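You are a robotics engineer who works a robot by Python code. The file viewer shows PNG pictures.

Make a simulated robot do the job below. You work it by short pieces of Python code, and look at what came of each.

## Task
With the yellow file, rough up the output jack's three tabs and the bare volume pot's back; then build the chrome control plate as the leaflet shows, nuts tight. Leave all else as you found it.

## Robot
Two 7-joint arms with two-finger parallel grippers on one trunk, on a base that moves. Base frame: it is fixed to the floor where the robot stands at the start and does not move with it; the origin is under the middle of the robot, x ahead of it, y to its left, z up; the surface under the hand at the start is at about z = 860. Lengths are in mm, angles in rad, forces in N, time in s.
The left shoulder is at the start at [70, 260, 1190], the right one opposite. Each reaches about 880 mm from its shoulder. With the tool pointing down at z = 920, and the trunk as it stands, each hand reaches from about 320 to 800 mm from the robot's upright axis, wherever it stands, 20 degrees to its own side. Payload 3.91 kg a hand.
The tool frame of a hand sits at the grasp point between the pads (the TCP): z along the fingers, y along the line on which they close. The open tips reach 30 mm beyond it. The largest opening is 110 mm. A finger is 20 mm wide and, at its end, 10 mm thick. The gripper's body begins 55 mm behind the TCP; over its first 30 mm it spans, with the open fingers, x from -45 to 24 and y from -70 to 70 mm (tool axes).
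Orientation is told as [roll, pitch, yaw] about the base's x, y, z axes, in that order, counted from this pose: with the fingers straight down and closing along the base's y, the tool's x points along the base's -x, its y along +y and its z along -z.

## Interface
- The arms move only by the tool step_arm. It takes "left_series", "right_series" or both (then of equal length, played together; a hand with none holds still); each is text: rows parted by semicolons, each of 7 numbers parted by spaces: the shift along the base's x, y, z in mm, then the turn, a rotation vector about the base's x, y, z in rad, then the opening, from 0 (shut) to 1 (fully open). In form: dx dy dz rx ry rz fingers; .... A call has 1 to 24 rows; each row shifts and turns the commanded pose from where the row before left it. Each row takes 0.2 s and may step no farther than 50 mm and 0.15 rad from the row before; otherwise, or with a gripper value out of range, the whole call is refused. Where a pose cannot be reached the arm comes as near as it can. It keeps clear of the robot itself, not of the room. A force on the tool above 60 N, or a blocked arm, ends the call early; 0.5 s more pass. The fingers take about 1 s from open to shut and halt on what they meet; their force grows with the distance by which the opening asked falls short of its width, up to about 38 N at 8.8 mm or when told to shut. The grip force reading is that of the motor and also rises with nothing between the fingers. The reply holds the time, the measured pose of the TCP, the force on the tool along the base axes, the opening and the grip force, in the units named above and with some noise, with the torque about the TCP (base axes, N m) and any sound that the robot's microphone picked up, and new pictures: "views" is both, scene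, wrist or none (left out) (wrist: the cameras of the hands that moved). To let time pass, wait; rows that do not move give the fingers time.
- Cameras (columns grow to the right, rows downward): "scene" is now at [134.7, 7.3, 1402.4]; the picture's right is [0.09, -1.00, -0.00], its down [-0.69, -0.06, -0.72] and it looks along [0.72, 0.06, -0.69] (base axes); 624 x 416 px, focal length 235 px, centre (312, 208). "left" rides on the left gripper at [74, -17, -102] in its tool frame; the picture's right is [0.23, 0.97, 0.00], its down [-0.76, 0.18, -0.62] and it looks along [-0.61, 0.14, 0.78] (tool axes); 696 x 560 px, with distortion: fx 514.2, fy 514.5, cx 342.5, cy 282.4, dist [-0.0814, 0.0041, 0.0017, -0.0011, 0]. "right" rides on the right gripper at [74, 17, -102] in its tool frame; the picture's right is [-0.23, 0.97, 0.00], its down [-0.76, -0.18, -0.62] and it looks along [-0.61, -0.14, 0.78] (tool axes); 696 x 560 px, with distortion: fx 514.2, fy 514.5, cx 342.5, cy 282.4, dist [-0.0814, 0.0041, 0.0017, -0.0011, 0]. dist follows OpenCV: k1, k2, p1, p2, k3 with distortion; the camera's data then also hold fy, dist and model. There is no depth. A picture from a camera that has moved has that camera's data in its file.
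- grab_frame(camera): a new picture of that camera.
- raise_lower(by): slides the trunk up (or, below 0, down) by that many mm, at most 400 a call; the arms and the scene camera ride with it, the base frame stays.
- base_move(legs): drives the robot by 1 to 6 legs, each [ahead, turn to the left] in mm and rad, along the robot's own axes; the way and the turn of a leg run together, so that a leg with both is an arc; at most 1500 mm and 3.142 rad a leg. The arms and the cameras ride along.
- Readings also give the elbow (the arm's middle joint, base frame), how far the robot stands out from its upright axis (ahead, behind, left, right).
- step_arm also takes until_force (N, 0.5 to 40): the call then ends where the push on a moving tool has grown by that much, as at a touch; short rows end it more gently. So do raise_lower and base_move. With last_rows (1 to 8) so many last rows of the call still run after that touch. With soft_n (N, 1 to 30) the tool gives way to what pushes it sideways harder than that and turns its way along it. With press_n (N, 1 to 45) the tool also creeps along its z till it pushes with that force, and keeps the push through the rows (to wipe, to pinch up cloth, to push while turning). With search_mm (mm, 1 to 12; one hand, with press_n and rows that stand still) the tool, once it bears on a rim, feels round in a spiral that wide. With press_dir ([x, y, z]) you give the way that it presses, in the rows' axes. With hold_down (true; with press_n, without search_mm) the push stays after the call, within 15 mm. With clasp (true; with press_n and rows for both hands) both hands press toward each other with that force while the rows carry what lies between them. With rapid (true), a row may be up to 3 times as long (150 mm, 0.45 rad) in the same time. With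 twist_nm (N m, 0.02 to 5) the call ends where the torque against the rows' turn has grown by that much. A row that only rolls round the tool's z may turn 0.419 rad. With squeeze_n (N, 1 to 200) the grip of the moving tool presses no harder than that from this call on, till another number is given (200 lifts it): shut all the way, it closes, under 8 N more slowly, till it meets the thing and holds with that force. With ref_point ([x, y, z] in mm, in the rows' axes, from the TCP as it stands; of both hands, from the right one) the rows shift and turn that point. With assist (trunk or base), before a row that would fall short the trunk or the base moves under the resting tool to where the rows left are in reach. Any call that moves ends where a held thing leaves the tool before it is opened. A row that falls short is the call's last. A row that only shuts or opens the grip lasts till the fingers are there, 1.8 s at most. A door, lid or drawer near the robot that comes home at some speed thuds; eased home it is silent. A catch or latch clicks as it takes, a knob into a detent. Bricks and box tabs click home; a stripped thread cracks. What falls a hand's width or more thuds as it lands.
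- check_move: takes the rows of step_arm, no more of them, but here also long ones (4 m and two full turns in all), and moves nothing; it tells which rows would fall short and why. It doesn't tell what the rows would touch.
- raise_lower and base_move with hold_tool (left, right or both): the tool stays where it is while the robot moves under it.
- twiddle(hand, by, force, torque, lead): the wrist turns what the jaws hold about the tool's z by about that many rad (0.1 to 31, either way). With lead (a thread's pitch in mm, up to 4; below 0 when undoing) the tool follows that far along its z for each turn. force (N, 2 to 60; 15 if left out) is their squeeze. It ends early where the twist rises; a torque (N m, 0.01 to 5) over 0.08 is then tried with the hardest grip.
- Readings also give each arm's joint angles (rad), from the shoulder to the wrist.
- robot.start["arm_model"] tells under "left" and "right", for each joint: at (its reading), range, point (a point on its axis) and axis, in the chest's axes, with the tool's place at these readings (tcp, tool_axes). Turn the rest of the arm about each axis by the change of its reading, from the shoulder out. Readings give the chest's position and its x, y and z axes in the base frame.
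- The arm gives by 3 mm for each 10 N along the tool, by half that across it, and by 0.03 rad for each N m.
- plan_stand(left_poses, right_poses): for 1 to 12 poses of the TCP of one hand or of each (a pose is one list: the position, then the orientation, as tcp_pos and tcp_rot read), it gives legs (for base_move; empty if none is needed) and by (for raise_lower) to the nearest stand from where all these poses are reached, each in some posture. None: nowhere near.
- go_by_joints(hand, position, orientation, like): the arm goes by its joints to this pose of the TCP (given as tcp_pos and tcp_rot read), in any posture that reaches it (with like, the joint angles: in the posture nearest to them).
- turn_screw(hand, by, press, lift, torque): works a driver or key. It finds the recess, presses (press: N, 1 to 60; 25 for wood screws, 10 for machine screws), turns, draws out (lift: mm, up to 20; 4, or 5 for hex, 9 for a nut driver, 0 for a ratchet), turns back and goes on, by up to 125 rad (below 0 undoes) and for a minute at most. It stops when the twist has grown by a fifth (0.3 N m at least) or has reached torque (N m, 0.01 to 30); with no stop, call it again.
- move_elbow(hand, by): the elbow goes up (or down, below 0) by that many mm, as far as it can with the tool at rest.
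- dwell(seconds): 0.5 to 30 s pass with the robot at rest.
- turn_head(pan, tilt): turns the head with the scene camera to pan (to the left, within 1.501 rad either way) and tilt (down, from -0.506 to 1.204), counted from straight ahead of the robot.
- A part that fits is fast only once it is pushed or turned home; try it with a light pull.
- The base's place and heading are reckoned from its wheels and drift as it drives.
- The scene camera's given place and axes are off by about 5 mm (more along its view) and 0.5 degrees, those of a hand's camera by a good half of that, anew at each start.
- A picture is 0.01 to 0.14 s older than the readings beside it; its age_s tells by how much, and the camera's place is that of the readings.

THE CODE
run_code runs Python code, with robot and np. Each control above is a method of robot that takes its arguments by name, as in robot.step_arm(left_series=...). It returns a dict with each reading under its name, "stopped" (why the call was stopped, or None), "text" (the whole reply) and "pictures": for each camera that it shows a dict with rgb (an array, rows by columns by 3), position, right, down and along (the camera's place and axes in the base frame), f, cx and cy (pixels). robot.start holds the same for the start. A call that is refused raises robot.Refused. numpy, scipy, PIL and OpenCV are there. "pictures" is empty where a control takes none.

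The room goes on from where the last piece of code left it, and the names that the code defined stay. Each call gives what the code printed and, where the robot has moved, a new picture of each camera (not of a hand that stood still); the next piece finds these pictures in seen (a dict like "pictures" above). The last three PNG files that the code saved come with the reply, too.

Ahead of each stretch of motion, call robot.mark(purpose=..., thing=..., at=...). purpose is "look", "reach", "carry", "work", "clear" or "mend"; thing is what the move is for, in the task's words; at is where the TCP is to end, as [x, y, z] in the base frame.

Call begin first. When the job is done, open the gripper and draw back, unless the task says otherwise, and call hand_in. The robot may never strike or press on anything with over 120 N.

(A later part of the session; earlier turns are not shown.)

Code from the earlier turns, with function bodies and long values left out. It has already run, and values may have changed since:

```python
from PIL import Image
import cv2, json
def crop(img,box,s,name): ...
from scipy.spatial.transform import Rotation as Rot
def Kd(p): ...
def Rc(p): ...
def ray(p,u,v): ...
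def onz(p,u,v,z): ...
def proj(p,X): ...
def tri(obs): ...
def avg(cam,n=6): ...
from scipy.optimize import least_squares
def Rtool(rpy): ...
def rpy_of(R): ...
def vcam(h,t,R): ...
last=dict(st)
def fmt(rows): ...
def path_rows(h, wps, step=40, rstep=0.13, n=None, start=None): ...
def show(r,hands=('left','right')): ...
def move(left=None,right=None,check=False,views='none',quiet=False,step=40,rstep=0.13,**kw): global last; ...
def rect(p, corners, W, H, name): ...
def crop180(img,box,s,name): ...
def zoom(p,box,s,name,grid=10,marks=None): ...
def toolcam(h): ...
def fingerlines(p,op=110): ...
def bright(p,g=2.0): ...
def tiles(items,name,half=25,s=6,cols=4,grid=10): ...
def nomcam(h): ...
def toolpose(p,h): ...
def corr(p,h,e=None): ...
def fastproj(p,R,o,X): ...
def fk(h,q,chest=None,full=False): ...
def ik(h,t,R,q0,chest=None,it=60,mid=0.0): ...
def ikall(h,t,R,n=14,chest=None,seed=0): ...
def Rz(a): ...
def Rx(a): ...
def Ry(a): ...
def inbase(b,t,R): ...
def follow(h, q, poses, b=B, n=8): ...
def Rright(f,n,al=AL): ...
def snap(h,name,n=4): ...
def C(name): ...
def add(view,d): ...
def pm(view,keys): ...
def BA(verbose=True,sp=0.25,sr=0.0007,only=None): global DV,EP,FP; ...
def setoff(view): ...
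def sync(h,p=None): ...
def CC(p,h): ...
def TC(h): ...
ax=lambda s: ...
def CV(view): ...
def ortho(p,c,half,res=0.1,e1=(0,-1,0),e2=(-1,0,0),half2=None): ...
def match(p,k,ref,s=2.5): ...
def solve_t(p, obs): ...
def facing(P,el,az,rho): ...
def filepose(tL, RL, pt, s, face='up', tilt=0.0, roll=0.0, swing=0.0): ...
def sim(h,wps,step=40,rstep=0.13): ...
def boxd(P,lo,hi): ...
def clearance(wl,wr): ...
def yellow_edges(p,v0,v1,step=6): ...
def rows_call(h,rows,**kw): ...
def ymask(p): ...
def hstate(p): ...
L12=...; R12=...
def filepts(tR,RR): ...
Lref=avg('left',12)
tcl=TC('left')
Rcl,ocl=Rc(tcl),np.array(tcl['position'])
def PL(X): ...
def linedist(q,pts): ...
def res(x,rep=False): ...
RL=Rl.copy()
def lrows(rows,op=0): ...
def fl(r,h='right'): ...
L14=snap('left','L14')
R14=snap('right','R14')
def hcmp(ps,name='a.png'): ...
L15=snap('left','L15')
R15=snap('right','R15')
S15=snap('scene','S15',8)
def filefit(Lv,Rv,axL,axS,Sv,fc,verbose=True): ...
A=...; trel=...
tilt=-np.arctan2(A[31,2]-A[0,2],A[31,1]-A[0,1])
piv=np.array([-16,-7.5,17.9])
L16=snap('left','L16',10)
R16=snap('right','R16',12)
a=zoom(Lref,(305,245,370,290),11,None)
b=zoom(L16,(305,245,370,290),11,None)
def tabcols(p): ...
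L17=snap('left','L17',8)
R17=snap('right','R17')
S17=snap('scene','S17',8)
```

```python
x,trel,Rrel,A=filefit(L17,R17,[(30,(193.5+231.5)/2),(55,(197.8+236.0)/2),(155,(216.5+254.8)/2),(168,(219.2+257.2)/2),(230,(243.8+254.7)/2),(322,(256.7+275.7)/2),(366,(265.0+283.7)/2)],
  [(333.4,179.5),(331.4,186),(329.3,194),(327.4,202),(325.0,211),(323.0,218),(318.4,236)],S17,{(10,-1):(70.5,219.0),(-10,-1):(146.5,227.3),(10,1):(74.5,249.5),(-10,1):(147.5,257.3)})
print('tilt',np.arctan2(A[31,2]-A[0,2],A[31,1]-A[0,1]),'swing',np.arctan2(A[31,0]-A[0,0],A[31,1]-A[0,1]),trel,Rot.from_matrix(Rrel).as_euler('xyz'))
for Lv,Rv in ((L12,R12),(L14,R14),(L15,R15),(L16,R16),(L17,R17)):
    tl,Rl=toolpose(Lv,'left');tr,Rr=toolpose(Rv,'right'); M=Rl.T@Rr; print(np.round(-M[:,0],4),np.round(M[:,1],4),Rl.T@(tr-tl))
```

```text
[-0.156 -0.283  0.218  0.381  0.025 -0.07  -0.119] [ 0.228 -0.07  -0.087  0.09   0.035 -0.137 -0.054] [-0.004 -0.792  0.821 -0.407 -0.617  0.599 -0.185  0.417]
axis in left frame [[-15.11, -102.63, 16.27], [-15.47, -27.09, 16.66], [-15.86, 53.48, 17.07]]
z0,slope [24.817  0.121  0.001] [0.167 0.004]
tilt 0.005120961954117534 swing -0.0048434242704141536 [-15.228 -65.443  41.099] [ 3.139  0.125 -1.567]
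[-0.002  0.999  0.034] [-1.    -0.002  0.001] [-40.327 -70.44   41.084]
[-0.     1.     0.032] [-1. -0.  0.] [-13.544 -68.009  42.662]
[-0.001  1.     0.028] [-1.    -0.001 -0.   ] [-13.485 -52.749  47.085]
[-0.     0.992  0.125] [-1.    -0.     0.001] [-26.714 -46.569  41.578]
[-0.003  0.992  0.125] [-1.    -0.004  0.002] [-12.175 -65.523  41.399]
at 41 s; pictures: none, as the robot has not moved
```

```python
def fz(r): 
    a=RL.T@np.array(r['right_mean force']); b=RL.T@np.array(r['left_mean force']); print('right',a.round(2),'left',b.round(2)); return (b[2]-a[2])/2
r=rows_call('right',lrows([[-0.8,0,1.0],[0,0,0.8],[0,0,0.8]]+[[0,0,0]]*4))
print(fz(r))
```

```text
t 42.6 stopped: None
  right pos [548.1, -109.0, 1053.0] rot [1.843, -0.396, -0.523] F [-0.2, 1.9, -0.3] T [-0.04, -0.02, 0.06] open 8.8 gf 38.6 q [1.004, 0.733, -1.602, 2.194, 0.353, 0.068, 2.149]
  * left_mean force [-0.29, -1.21, -0.27]
  * right_mean force [0.2, 1.67, 0.01]
  * right joints allow a turn about the tool's z of [0.873, -5.061]
right [ 0.16 -0.41 -1.62] left [0.05 0.07 1.27]
1.4469687350919171
at 43 s; pictures: scene
```

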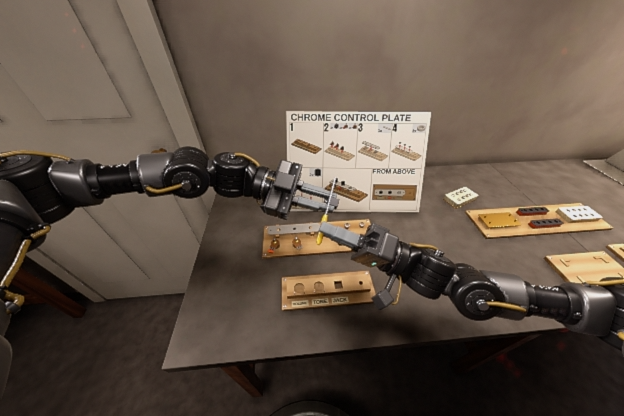

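```python
piv=np.array([-15.5,0,17.9]); trel=np.array([-15.5,-65.4,42.8])
rows=[[0,-4,0.6,-0.002,0,0],[0,-8,0]]
for i in range(7):
    sg=1 if i%2==0 else -1
    rows+=[[0,sg*8,0,0.0005,0,0]]*3
r=rows_call('right',lrows(rows),ref_point=(RL@(piv-trel)).tolist())
print(fl(r),fl(r,'left'))
L18=snap('left','L18',8);R18=snap('right','R18')
hcmp([R17,R18],'b.png')
a=zoom(L17,(305,245,375,295),10,None);b=zoom(L18,(305,245,375,295),10,None)
Image.fromarray(np.clip(np.hstack([a,b]).astype(float)*2.0,0,255).astype(np.uint8)).save('a.png')
```

```text
t 47.6 stopped: None
  right pos [557.2, -112.3, 1057.3] rot [1.843, -0.395, -0.527] F [-0.4, 2.6, 0.0] T [-0.07, 0.01, 0.09] open 8.8 gf 38.1 q [1.019, 0.737, -1.592, 2.176, 0.346, 0.073, 2.176]
  * right joints allow a turn about the tool's z of [0.698, -5.236]
[-0.06 -1.24 -2.32] [0.8  0.01 1.96]
L18 tool [ 622.018  -90.878 1076.21 ] [ 1.123 -1.097 -3.039]
R18 tool [ 557.298 -112.748 1056.419] [ 1.842 -0.395 -0.528]
at 48 s; pictures: scene, right, b.png, a.png
```

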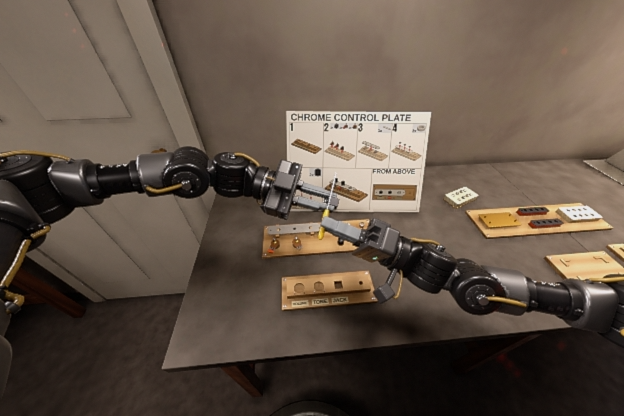

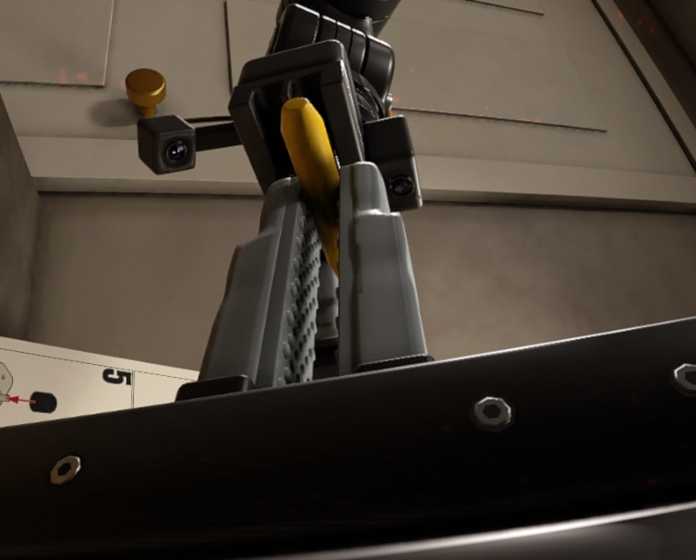

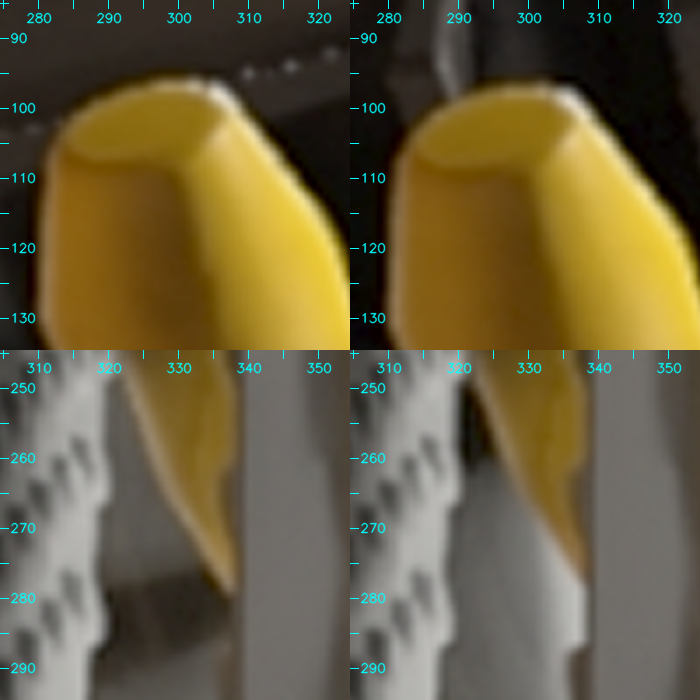

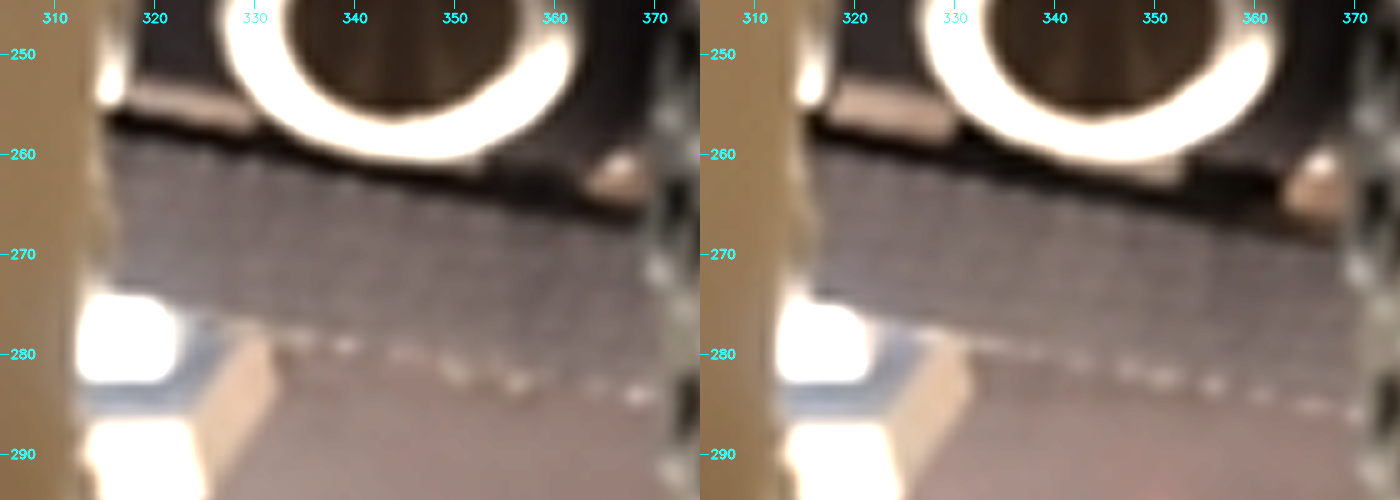

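```python
zoom(bright(L18,1.3),(20,170,260,300),6,'c.png')
r=rows_call('right',lrows([[-1,-4,-2.8],[-9,-8,0]]))
L19=snap('left','L19',10);R19=snap('right','R19')
a=zoom(L16,(305,245,370,290),11,None);b=zoom(L19,(305,245,370,290),11,None)
Image.fromarray(np.clip(np.hstack([a,b]).astype(float)*1.8,0,255).astype(np.uint8)).save('a.png')
print(tabcols(L16),tabcols(L19)); hcmp([R17,R18,R19],'b.png')
```

```text
t 48.3 stopped: None
  right pos [543.2, -107.0, 1063.2] rot [1.844, -0.395, -0.534] F [-0.6, 0.2, 0.8] T [-0.01, -0.02, -0.04] open 8.8 gf 38.3 q [1.007, 0.735, -1.592, 2.229, 0.349, 0.026, 2.145]
  * right joints allow a turn about the tool's z of [0.873, -5.061]
L19 tool [ 621.576  -90.403 1076.43 ] [ 1.123 -1.097 -3.041]
R19 tool [ 543.088 -107.484 1062.004] [ 1.843 -0.393 -0.535]
[[112.0, 90.0, 66.0], [70.0, 61.0, 52.0], [65.0, 56.0, 48.0]] [[119.0, 97.0, 72.0], [63.0, 54.0, 47.0], [61.0, 53.0, 45.0]]
at 48 s; pictures: scene, right, c.png, a.png, b.png
```

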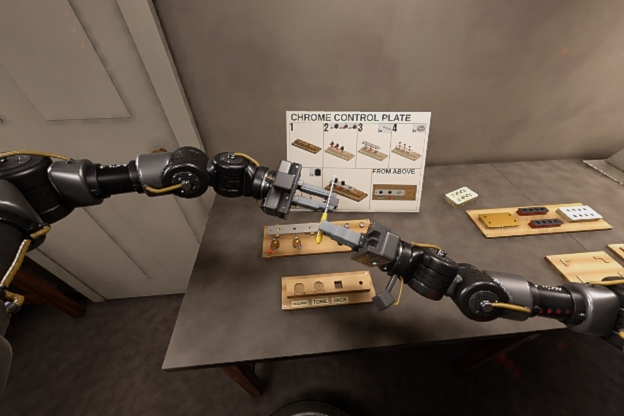

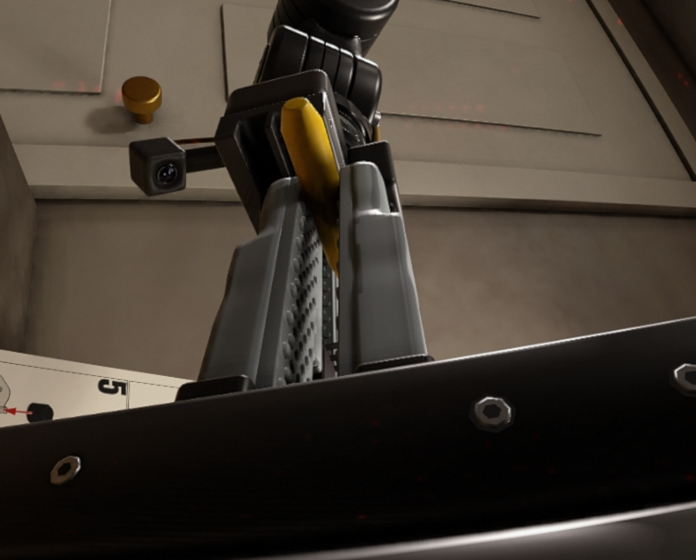

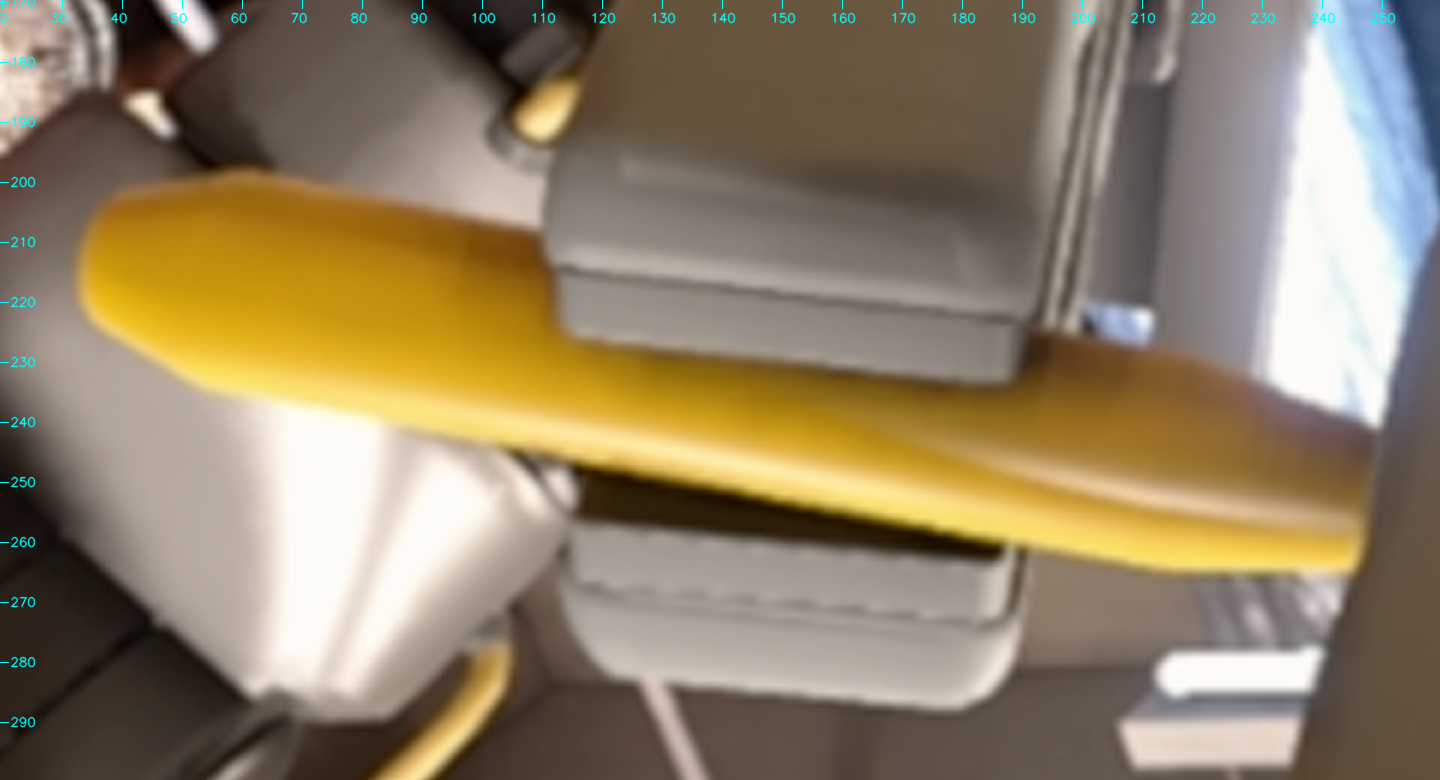

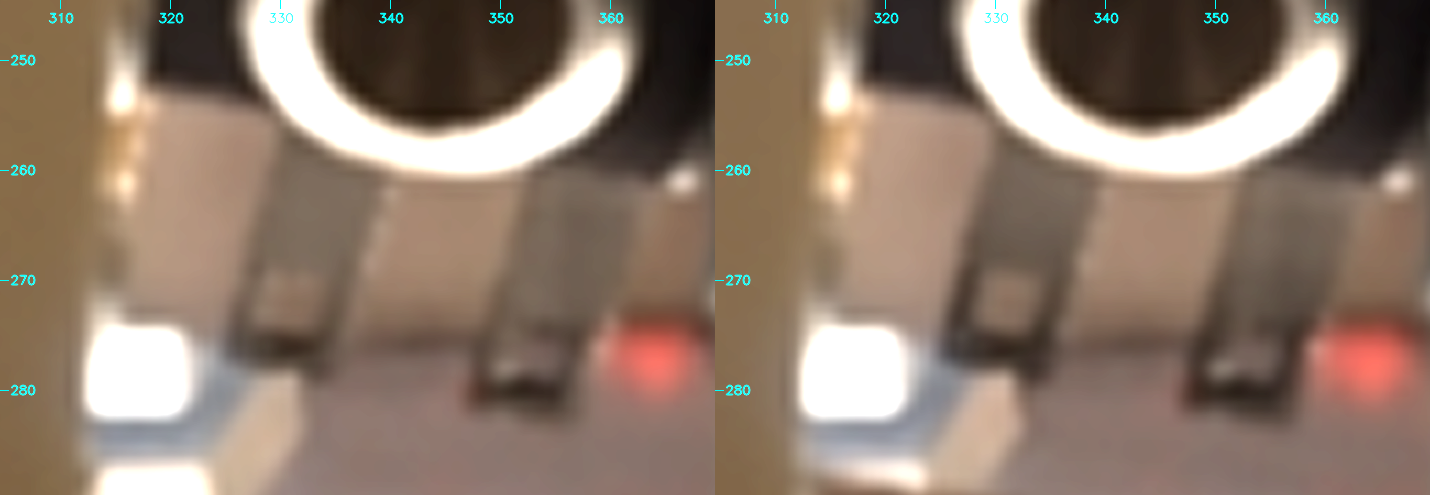

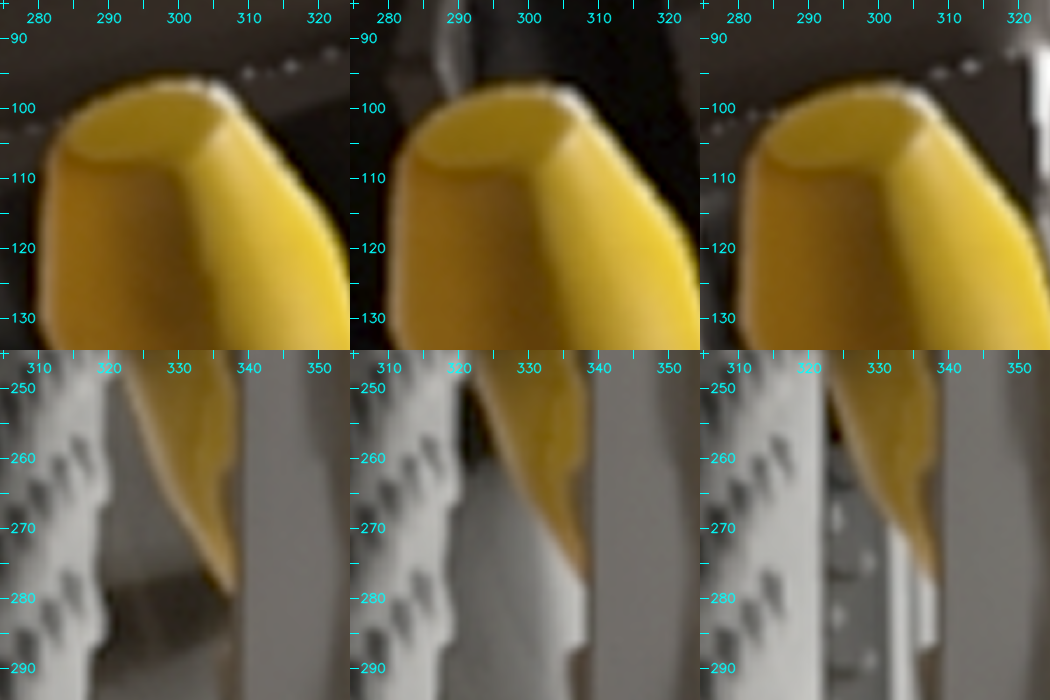

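```python
x,trel,Rrel,A=filefit(L18,R18,[(70,(199.7+237.0)/2),(100,(205.8+243.3)/2),(198,(225.0+261.9)/2),(208,(227.2+263.8)/2),(322,(258.3+277.0)/2),(366,(266.7+285.3)/2)],
  [],S17,{(10,-1):(113.8,225.7),(-10,-1):(188.0,234.0),(10,1):(114.8,255.7),(-10,1):(186.5,263.3)})
print('tilt',np.arctan2(A[31,2]-A[0,2],A[31,1]-A[0,1]),'swing',np.arctan2(A[31,0]-A[0,0],A[31,1]-A[0,1]),trel)
for Lv,Rv in ((L17,R17),(L18,R18),(L19,R19)):
    tl,Rl=toolpose(Lv,'left');tr,Rr=toolpose(Rv,'right'); M=Rl.T@Rr; print(np.round(-M[:,0],4),np.round(M[:,1],4),Rl.T@(tr-tl))
zoom(bright(L19,1.3),(0,200,260,330),5.5,'a.png')
zoom(bright(L19,1.5),(305,275,380,325),13,'b.png',grid=5)
print(PL([[-20.5,y,17.9] for y in(-7,0,7)]),PL([[-10,y,15.4] for y in(-8.5,0,8.5)]))
```

```text
[-0.281  0.142  0.084  0.189  0.08  -0.207] [] [-0.49  -0.579  0.368 -0.532  0.033  0.633  0.137  0.286]
axis in left frame [[-15.94, -92.05, 18.24], [-16.11, -16.29, 17.1], [-16.3, 64.52, 15.88]]
z0,slope [25.027  0.144 -0.   ] [0.174 0.005]
tilt -0.015083759371341461 swing -0.002266219834806082 [-16.044 -54.828  42.457]
[-0.003  0.992  0.125] [-1.    -0.004  0.002] [-12.175 -65.523  41.399]
[-0.002  0.992  0.127] [-1.    -0.002 -0.001] [-12.774 -55.026  43.216]
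[-0.002  0.991  0.133] [-1.    -0.002 -0.002] [-23.577 -66.034  41.76 ]
[[306.623 274.635]
 [329.69  278.837]
 [352.471 282.991]] [[307.746 250.358]
 [337.35  255.943]
 [366.476 261.459]]
at 48 s; pictures: a.png, b.png
```

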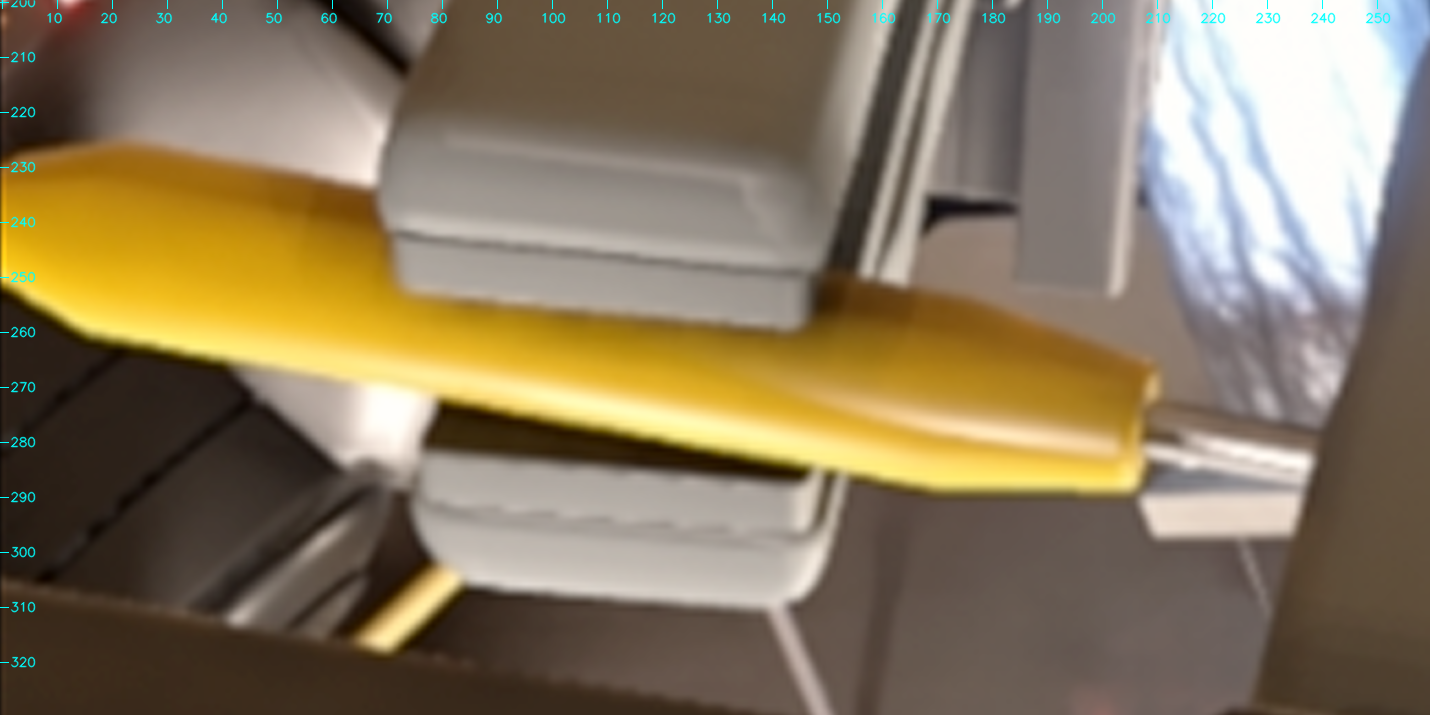

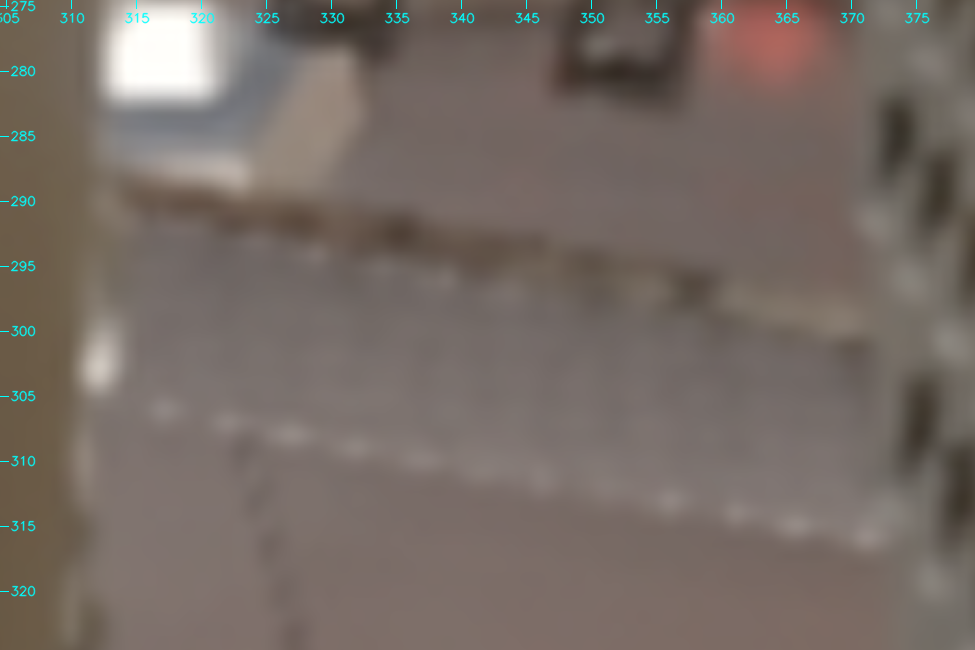

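```python
x,trel,Rrel,A=filefit(L19,R19,[(35,(227.0+264.0)/2),(60,(231.5+268.3)/2),(155,(249.8+286.3)/2),(167,(252.0+288.3)/2),(225,280.8),(322,(288.8+307.2)/2),(366,(296.8+315.3)/2)],
  [],S17,{(10,-1):(72.5,253.0),(-10,-1):(146.0,259.8),(10,1):(76.0,280.7),(-10,1):(146.8,287.3)})
print('tilt',np.arctan2(A[31,2]-A[0,2],A[31,1]-A[0,1]),'swing',np.arctan2(A[31,0]-A[0,0],A[31,1]-A[0,1]),trel)
def autotilt(Lv,Rv,verbose=False,swing=None):
    im=Lv['rgb'].astype(np.float32); sm=cv2.blur(im,(5,1))
    tl,Rl=toolpose(Lv,'left');tr,Rr=toolpose(Rv,'right'); trel=Rl.T@(tr-tl); M=Rl.T@Rr
    sw=-M[0,0] if swing is None else swing
    yy=np.clip((im[...,0]+im[...,1])/2-im[...,2]-0.5*im.sum(2)/3,0,None)>12
    cols=[]
    for u in range(4,246):
        v=np.where(yy[150:330,u])[0]+150
        if len(v)>20:
            runs=np.split(v,np.where(np.diff(v)>1)[0]+1); k=max(runs,key=len)
            if len(k)>30: cols.append((u,k[0],k[-1]))
    cols=np.array(cols); w=cols[:,2]-cols[:,1]; good=cols[(w>=np.percentile(w,70)-1)]
    pts=[]
    for u,a,b in good:
        # edges by steepest change of the blue-to-red balance
        ch=(sm[:,u,0]-sm[:,u,2]); g=np.gradient(ch)
        ia=a-3+np.argmax(g[a-3:a+3]); ib=b-2+np.argmin(g[b-2:b+4])
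        sub=lambda i:i+0.5*(g[i-1]-g[i+1])/(g[i-1]-2*g[i]+g[i+1]-1e-9)
        pts.append((u,sub(ia),sub(ib)))
    pts=np.array(pts); cen=(pts[:,1]+pts[:,2])/2; wd=pts[:,2]-pts[:,1]; ok=np.abs(wd-np.median(wd))<0.8
    hp=np.stack([pts[ok,0],cen[ok]],1)
    # blade: boundary between the dark side face and the grey flat
    g=cv2.cvtColor(Lv['rgb'],cv2.COLOR_RGB2GRAY).astype(np.float32); c=np.polyfit(hp[:,0],hp[:,1],1)
    us=np.arange(320,367); dv=np.arange(-16,12,0.25); v0=np.polyval(c,343)+1.5
    prof=np.array([cv2.remap(g,us[None].astype(np.float32),(v0+d+0.187*(us-343))[None].astype(np.float32),cv2.INTER_CUBIC).mean() for d in dv])
    gr=np.gradient(prof); sel=(dv>-9.5)&(dv<-1.5); e=dv[sel][np.argmax(gr[sel])]
    bp=np.array([[343,v0+e+5.9]])
    xc=-15.8
    def depth(uv,xc,y0):
        d=Rcl@np.r_[cv2.undistortPoints(np.array([[uv]],float),*Kd(tcl))[0,0],1]
        t=(xc+sw*(ocl[1]-0)-ocl[0])/(d[0]-sw*d[1]); return ocl+d*t
    xc=trel[0]-2.9+sw*65
    H=np.array([depth(q,xc,0) for q in hp]); Bp=depth(bp[0],xc,0); Hm=H.mean(0)
    t1=np.polyfit(H[:,1],H[:,2],1)[0]; t2=(Bp[2]-Hm[2])/(Bp[1]-Hm[1])
    if verbose: print('n',len(hp),'u',hp[:,0].min(),hp[:,0].max(),'blade v',bp[0,1].round(2),'handle',Hm.round(2),'blade',Bp.round(2),'swing',round(sw,4))
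    return round(t1,4),round(t2,4)
for Lv,Rv in ((L14,R14),(L15,R15),(L17,R17),(L18,R18),(L19,R19)): print(autotilt(Lv,Rv,True))
```

```text
[-0.154 -0.346  0.36   0.263  0.295 -0.218 -0.192] [] [ 0.082 -0.795  0.295 -0.455 -0.063  0.755 -0.312  0.356]
axis in left frame [[-26.0, -102.89, 15.86], [-26.11, -27.16, 15.34], [-26.24, 53.63, 14.78]]
z0,slope [25.14   0.141 -0.   ] [0.166 0.004]
tilt -0.006949443386769802 swing -0.001524272450499626 [-26.1   -65.834  40.502]
n 37 u 4.0 154.0 blade v 268.3 handle [-16.44 -79.28  19.01] blade [-16.45   3.14  18.85] swing -0.0001
(np.float64(-0.0089), np.float64(-0.002))
n 54 u 68.0 209.0 blade v 269.99 handle [-16.39 -63.56  23.96] blade [-16.47   3.14  18.05] swing -0.0013
(np.float64(-0.097), np.float64(-0.0886))
n 46 u 16.0 157.0 blade v 268.82 handle [-15.02 -81.37  16.15] blade [-15.31   2.87  17.05] swing -0.0034
(np.float64(0.0108), np.float64(0.0107))
n 48 u 57.0 104.0 blade v 274.57 handle [-15.66 -72.09  17.49] blade [-15.82   2.99  15.  ] swing -0.0022
(np.float64(-0.0371), np.float64(-0.0332))
n 38 u 20.0 161.0 blade v 302.15 handle [-26.46 -75.85  16.09] blade [-26.61   5.5   15.59] swing -0.0018
(np.float64(-0.0059), np.float64(-0.0062))
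at 48 s; pictures: none, as the robot has not moved
```

```python
def tilt2(Lv,Rv,swing=None,verbose=True):
    im=Lv['rgb'].astype(np.float32)
    tl,Rl=toolpose(Lv,'left');tr,Rr=toolpose(Rv,'right'); trel=Rl.T@(tr-tl); M=Rl.T@Rr
    sw=-M[0,0] if swing is None else swing
    ch=im[...,0]-im[...,2]; gch=im[...,1]-im[...,2]
    xc=trel[0]-2.9
    pts=[]
    for u in range(3,246):
        col=gch[150:335,u]; i=np.where(col>75)[0]
        if len(i)<6: continue
        runs=np.split(i,np.where(np.diff(i)>1)[0]+1); k=max(runs,key=len); b=k[-1]
        if b+6>=len(col): continue
        hi=col[max(b-4,0):b-1].mean(); lo=col[b+3:b+6].mean(); th=(hi+lo)/2
        j=b-2
        while j<b+4 and col[j+1]>th: j+=1
        pts.append((u,150+j+(col[j]-th)/(col[j]-col[j+1]+1e-6)))
    pts=np.array(pts); n=cv2.undistortPoints(pts[None].astype(float),*Kd(tcl))[:,0] if False else cv2.undistortPoints(pts.reshape(-1,1,2).astype(float),*Kd(tcl))[:,0]
    d=np.c_[n,np.ones(len(n))]@Rcl.T
    x0=xc-4.5
    t=(x0+sw*(ocl[1]-trel[1])-ocl[0])/(d[:,0]-sw*d[:,1]); P=ocl+d*t[:,None]
    s=P[:,1]-trel[1]; ok=(s>-24)&(s<10)
    for _ in range(3):
        c=np.polyfit(s[ok],P[ok,2],1); e=P[:,2]-np.polyval(c,s); ok=(s>-24)&(s<10)&(np.abs(e)<max(0.08,2*e[ok].std()))
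    if verbose: print('n',ok.sum(),'s',s[ok].min().round(),s[ok].max().round(),'rms',e[ok].std().round(3),'swing',round(sw,4),'hand tilt',round(-M[2,0],4),'trel',trel.round(1))
    return round(float(c[0]),4)
for Lv,Rv,man in ((L12,R12,0.001),(L14,R14,None),(L15,R15,-0.093),(L17,R17,0.005),(L18,R18,-0.015),(L19,R19,-0.007)): print(tilt2(Lv,Rv),man)
```

```text
n 100 s -24.0 9.0 rms 0.042 swing -0.0019 hand tilt 0.0339 trel [-40.3 -70.4  41.1]
-0.0176 0.001
n 109 s -22.0 10.0 rms 0.081 swing -0.0001 hand tilt 0.0315 trel [-13.5 -68.   42.7]
-0.0262 None
n 97 s -24.0 10.0 rms 0.076 swing -0.0013 hand tilt 0.0278 trel [-13.5 -52.7  47.1]
-0.1103 -0.093
n 109 s -21.0 10.0 rms 0.086 swing -0.0034 hand tilt 0.1249 trel [-12.2 -65.5  41.4]
-0.0129 0.005
n 112 s -24.0 9.0 rms 0.074 swing -0.0022 hand tilt 0.1273 trel [-12.8 -55.   43.2]
-0.0326 -0.015
n 110 s -24.0 10.0 rms 0.12 swing -0.0018 hand tilt 0.1326 trel [-23.6 -66.   41.8]
-0.0196 -0.007
at 48 s; pictures: none, as the robot has not moved
```

```python
trel=np.array([-26.1,-65.8,40.5]); piv=np.array([-26.1,0,16.5])
r=rows_call('right',lrows([[7,0,0,0.028,0,0],[3.6,0,0.5],[0,0,1.2],[0,0,0.9]]+[[0,0,0]]*4),ref_point=(RL@(piv-trel)).tolist())
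print(fz(r))
L20=snap('left','L20',6);R20=snap('right','R20',1); print(tilt2(L20,R20)+0.018)
zoom(np.clip(L20['rgb']*2.0,0,255).astype(np.uint8),(305,245,375,295),10,'a.png',marks=[PL([[x,y,15.9] for y in(-9,9)]) for x in(-12.5,-18.5)])
```

```text
t 50.0 stopped: None
  right pos [547.8, -105.4, 1052.8] rot [1.86, -0.387, -0.564] F [-0.3, 0.2, 0.1] T [-0.02, -0.02, 0.02] open 8.8 gf 37.9 q [0.984, 0.719, -1.611, 2.206, 0.394, 0.031, 2.117]
  * left_mean force [0.13, -0.24, -0.07]
  * right_mean force [0.18, 0.25, 0.25]
  * right joints allow a turn about the tool's z of [0.873, -5.061]
right [-0.13  0.17 -0.34] left [0.11 0.16 0.2 ]
0.2683809340610954
L20 tool [ 621.892  -90.508 1076.232] [ 1.123 -1.097 -3.04 ]
R20 tool [ 548.14  -107.462 1051.519] [ 1.86  -0.387 -0.566]
n 112 s -24.0 10.0 rms 0.098 swing -0.0043 hand tilt 0.1621 trel [-12.3 -66.3  42.3]
0.0281
at 50 s; pictures: scene, right, a.png
```

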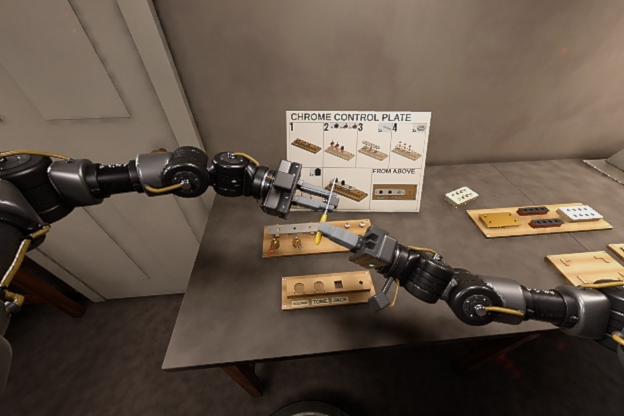

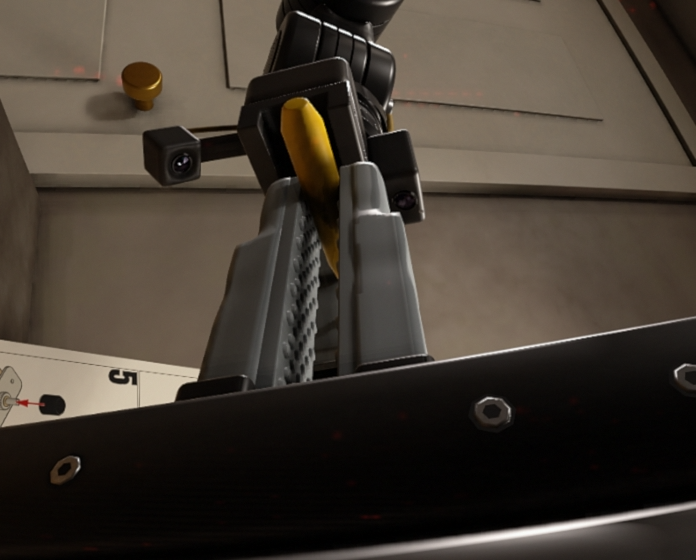

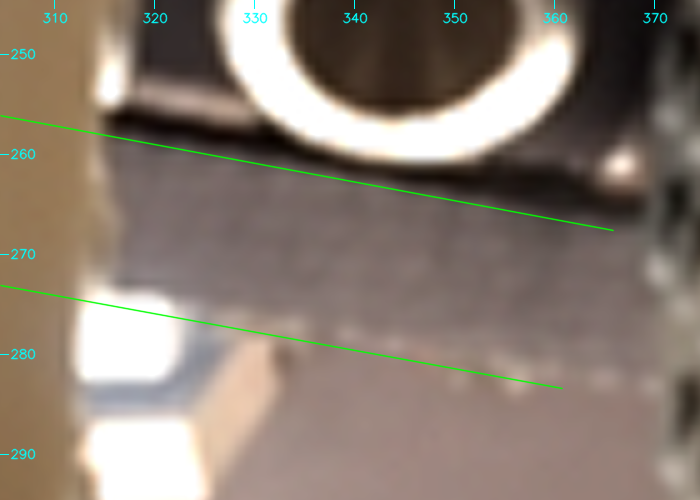

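```python
def stroke(dy,dz=0,sl=0.0,dt=0.0,dx=0.0,n=3): return [[dx/n,dy/n,(dy*sl+dz)/n,dt/n,0,0]]*n
def fcall(rows,ycur,**kw):
    r=robot.step_arm(right_series=fmt(lrows(rows)),views='none',ref_point=(RL@np.array([0,65.5-ycur,-25])).tolist(),**kw); last.update(r)
    if r['stopped']: print(r['stopped'])
    if 'right_mean force' in r: print('Fz',round(fz(r),2),'TL',(RL.T@r['left_ft_torque']).round(3),'TR',(RL.T@r['right_ft_torque']).round(3))
    return r
Z=[[0,0,0]]*3
r=fcall([[-0.4,0,1.1]]+stroke(12,sl=0.024,n=2)+Z,0)
r=fcall(stroke(-24,sl=0.024)+Z,12)
r=fcall(stroke(24,sl=0.024)+Z,-12)
L21=snap('left','L21',6);R21=snap('right','R21',1); print(tilt2(L21,R21)+0.018)
```

```text
right [ 0.01 -0.5  -2.39] left [-0.36  0.64  2.53]
Fz 2.46 TL [-0.016  0.043 -0.038] TR [-0.196 -0.018 -0.014]
right [ 0.07  0.81 -1.19] left [ 0.   -0.17  1.2 ]
Fz 1.19 TL [0.008 0.045 0.005] TR [-0.094 -0.006  0.008]
right [-0.13 -0.81 -0.52] left [0.15 0.53 0.62]
Fz 0.57 TL [0.013 0.008 0.008] TR [-0.022  0.017 -0.018]
L21 tool [ 621.805  -90.634 1076.194] [ 1.122 -1.097 -3.039]
R21 tool [ 556.446 -112.321 1058.179] [ 1.861 -0.387 -0.567]
n 106 s -24.0 10.0 rms 0.067 swing -0.0047 hand tilt 0.1625 trel [-14.6 -54.8  42.9]
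0.0026999999999999993
at 54 s; pictures: scene, right
```

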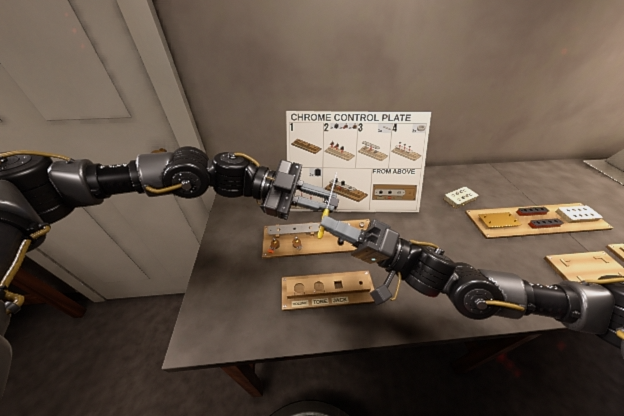

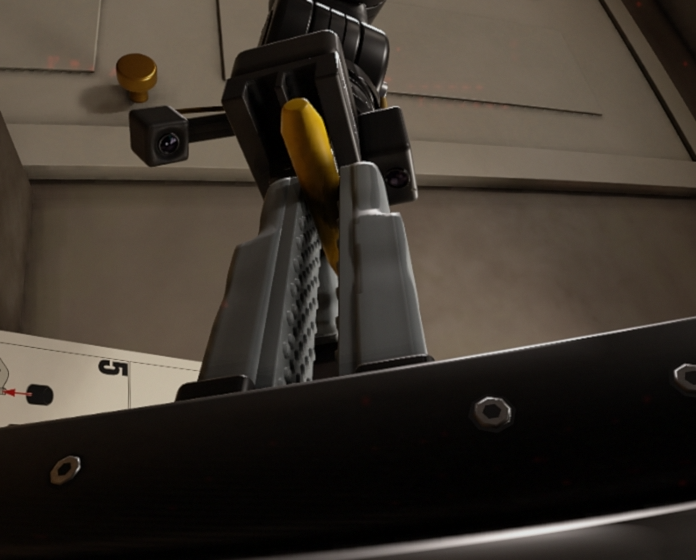

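```python
r=fcall(stroke(-14,dz=0.6,n=3)+Z,12)
r=fcall(stroke(16,n=4)+Z,-2)
r=fcall(stroke(-16,n=4)+Z,14)
r=fcall(stroke(16,n=4)+Z,-2)
L22=snap('left','L22',6);R22=snap('right','R22',3); print(tilt2(L22,R22)+0.018); hcmp([R19,R21,R22],'b.png')
```

```text
right [-0.3   0.12 -0.91] left [-0.22 -0.45  1.47]
Fz 1.19 TL [ 0.008 -0.001  0.011] TR [-0.102 -0.012 -0.022]
right [ 0.03 -0.33 -2.03] left [0.43 0.43 2.04]
Fz 2.04 TL [ 0.004 -0.009  0.014] TR [-0.118  0.007 -0.062]
right [ 0.39  0.63 -2.29] left [ 0.02 -0.99  2.12]
Fz 2.2 TL [0.002 0.075 0.047] TR [-0.112  0.027  0.006]
right [ 0.27 -0.94 -2.08] left [-0.16  0.24  2.53]
Fz 2.31 TL [-0.027  0.037 -0.004] TR [-0.117 -0.006  0.007]
L22 tool [ 621.795  -90.966 1076.213] [ 1.123 -1.097 -3.039]
R22 tool [ 558.705 -112.945 1057.598] [ 1.856 -0.388 -0.561]
n 108 s -24.0 9.0 rms 0.082 swing -0.0044 hand tilt 0.1582 trel [-13.1 -53.1  42.6]
-0.0017000000000000001
at 60 s; pictures: scene, b.png
```

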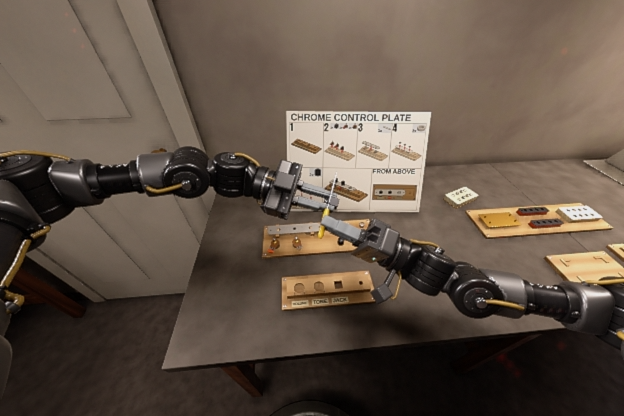

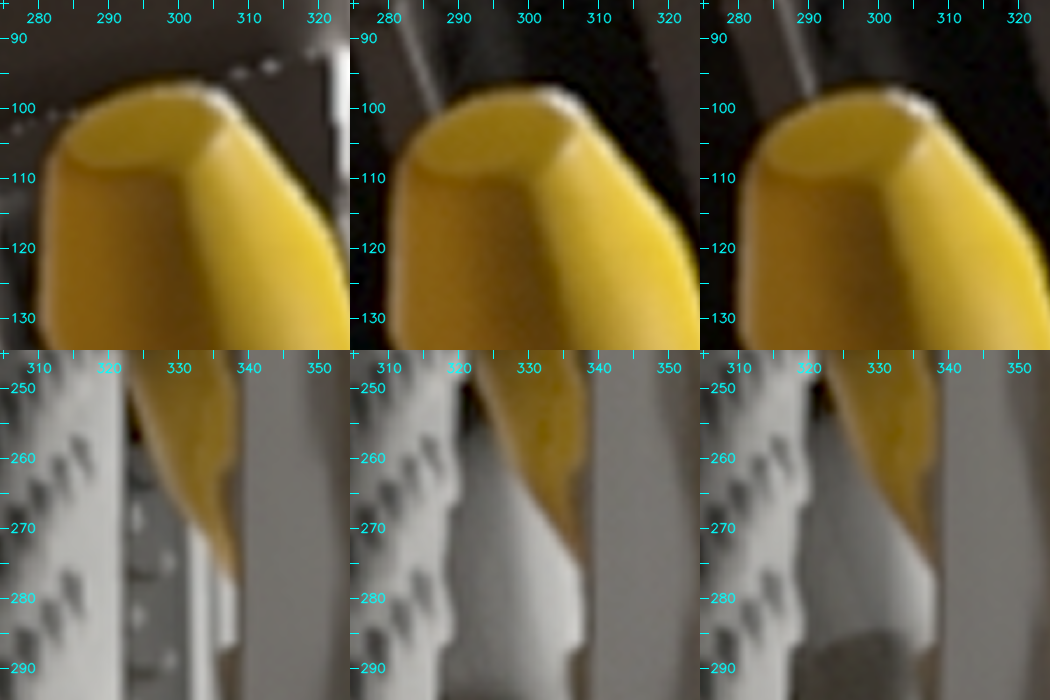

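```python
rows=[]
for i in range(6): rows+=stroke(-16 if i%2==0 else 16,dt=0.001,n=4)
r=fcall(rows,14); print(fl(r),fl(r,'left'))
L23=snap('left','L23',8);R23=snap('right','R23',3); print(tilt2(L23,R23)+0.018)
a=zoom(L18,(305,245,375,295),10,None);b=zoom(L23,(305,245,375,295),10,None)
Image.fromarray(np.clip(np.hstack([a,b]).astype(float)*2.5,0,255).astype(np.uint8)).save('a.png')
```

```text
[ 0.03  0.06 -1.52] [-0.53  1.68  2.34]
L23 tool [ 621.791  -90.959 1076.224] [ 1.123 -1.097 -3.039]
R23 tool [ 557.929 -112.67  1057.443] [ 1.859 -0.388 -0.562]
n 106 s -23.0 10.0 rms 0.084 swing -0.0043 hand tilt 0.1587 trel [-13.3 -53.9  42.6]
-0.0019000000000000024
at 65 s; pictures: scene, a.png
```

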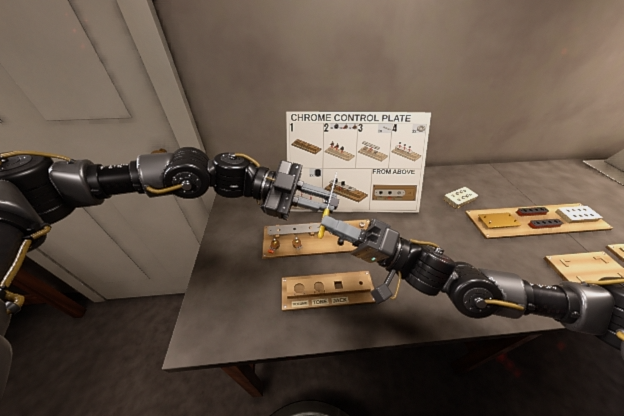

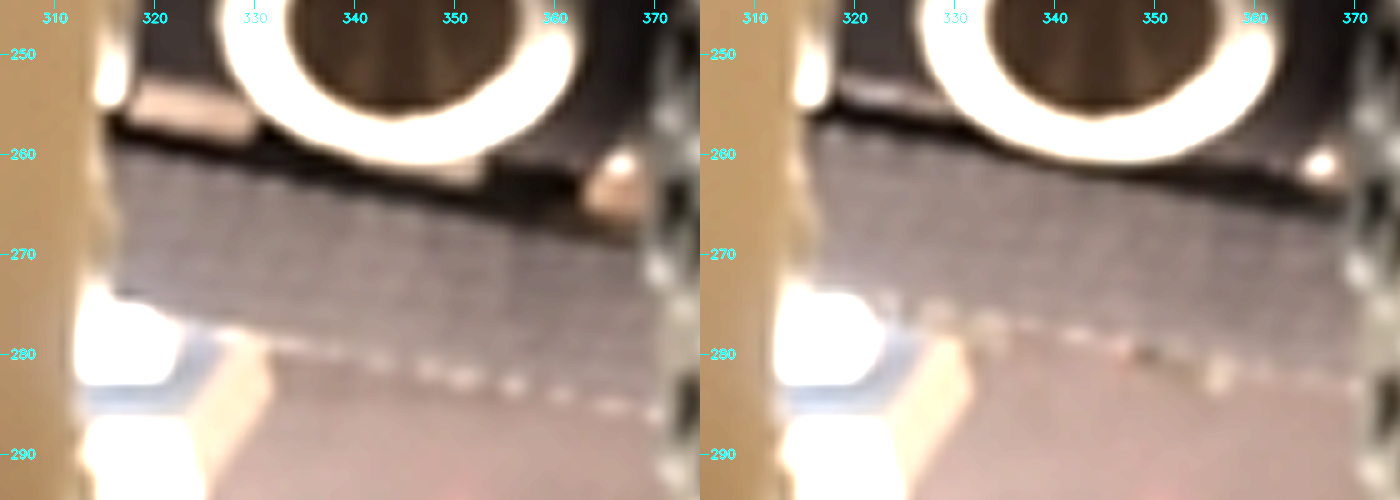

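```python
r=fcall([[-1,-2,-2.8],[-9,-5,0]],14)
L24=snap('left','L24',10);R24=snap('right','R24',3); print(tilt2(L24,R24)+0.018)
a=zoom(L19,(305,245,370,290),11,None);b=zoom(L24,(305,245,370,290),11,None)
Image.fromarray(np.clip(np.hstack([a,b]).astype(float)*1.8,0,255).astype(np.uint8)).save('a.png')
print(tabcols(L19),tabcols(L24))
```

```text
L24 tool [ 621.684  -90.41  1076.422] [ 1.123 -1.097 -3.04 ]
R24 tool [ 549.216 -110.558 1063.667] [ 1.861 -0.386 -0.568]
n 113 s -24.0 10.0 rms 0.095 swing -0.004 hand tilt 0.1638 trel [-22.5 -59.2  42.5]
0.0020999999999999977
[[119.0, 97.0, 72.0], [63.0, 54.0, 47.0], [61.0, 53.0, 45.0]] [[121.0, 98.0, 73.0], [63.0, 55.0, 47.0], [61.0, 52.0, 45.0]]
at 66 s; pictures: scene, right, a.png
```

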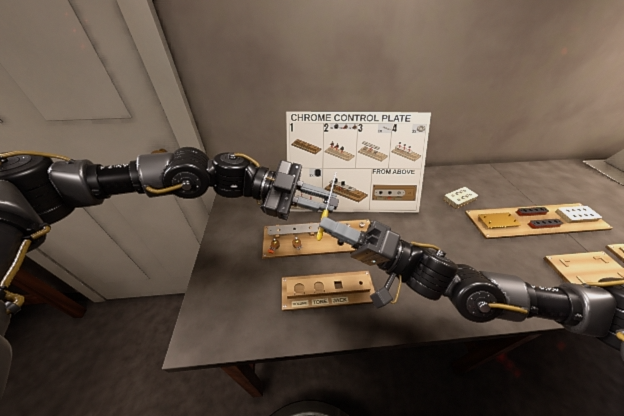

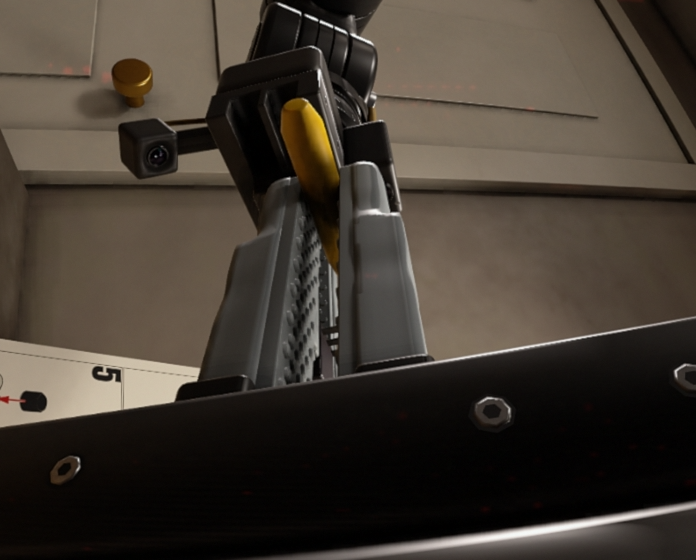

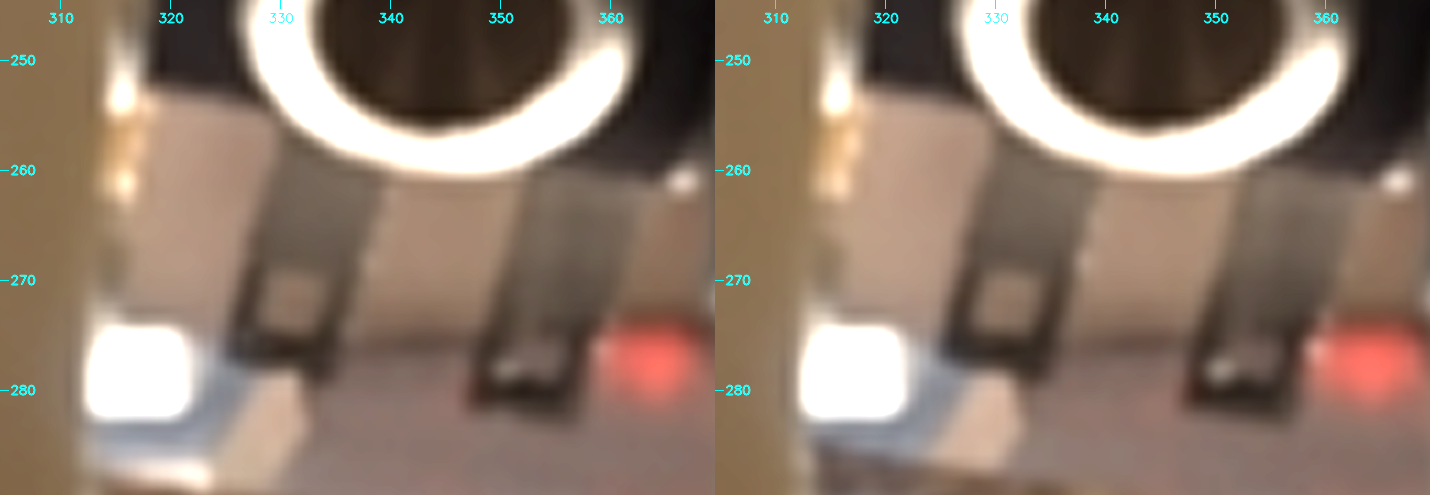

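```python
R24=snap('right','R24',12)
a=zoom(bright(R24,1.8),(305,300,350,370),12,None,grid=5);b=zoom(bright(R16,1.8),(305,300,350,370),12,None,grid=5)
Image.fromarray(np.hstack([b,a])).save('a.png')
S24=snap('scene','S24',10)
zoom(S24,(315,185,345,215),26,'b.png',grid=5)
```

```text
R24 tool [ 549.216 -110.558 1063.667] [ 1.861 -0.386 -0.568]
at 66 s; pictures: a.png, b.png
```

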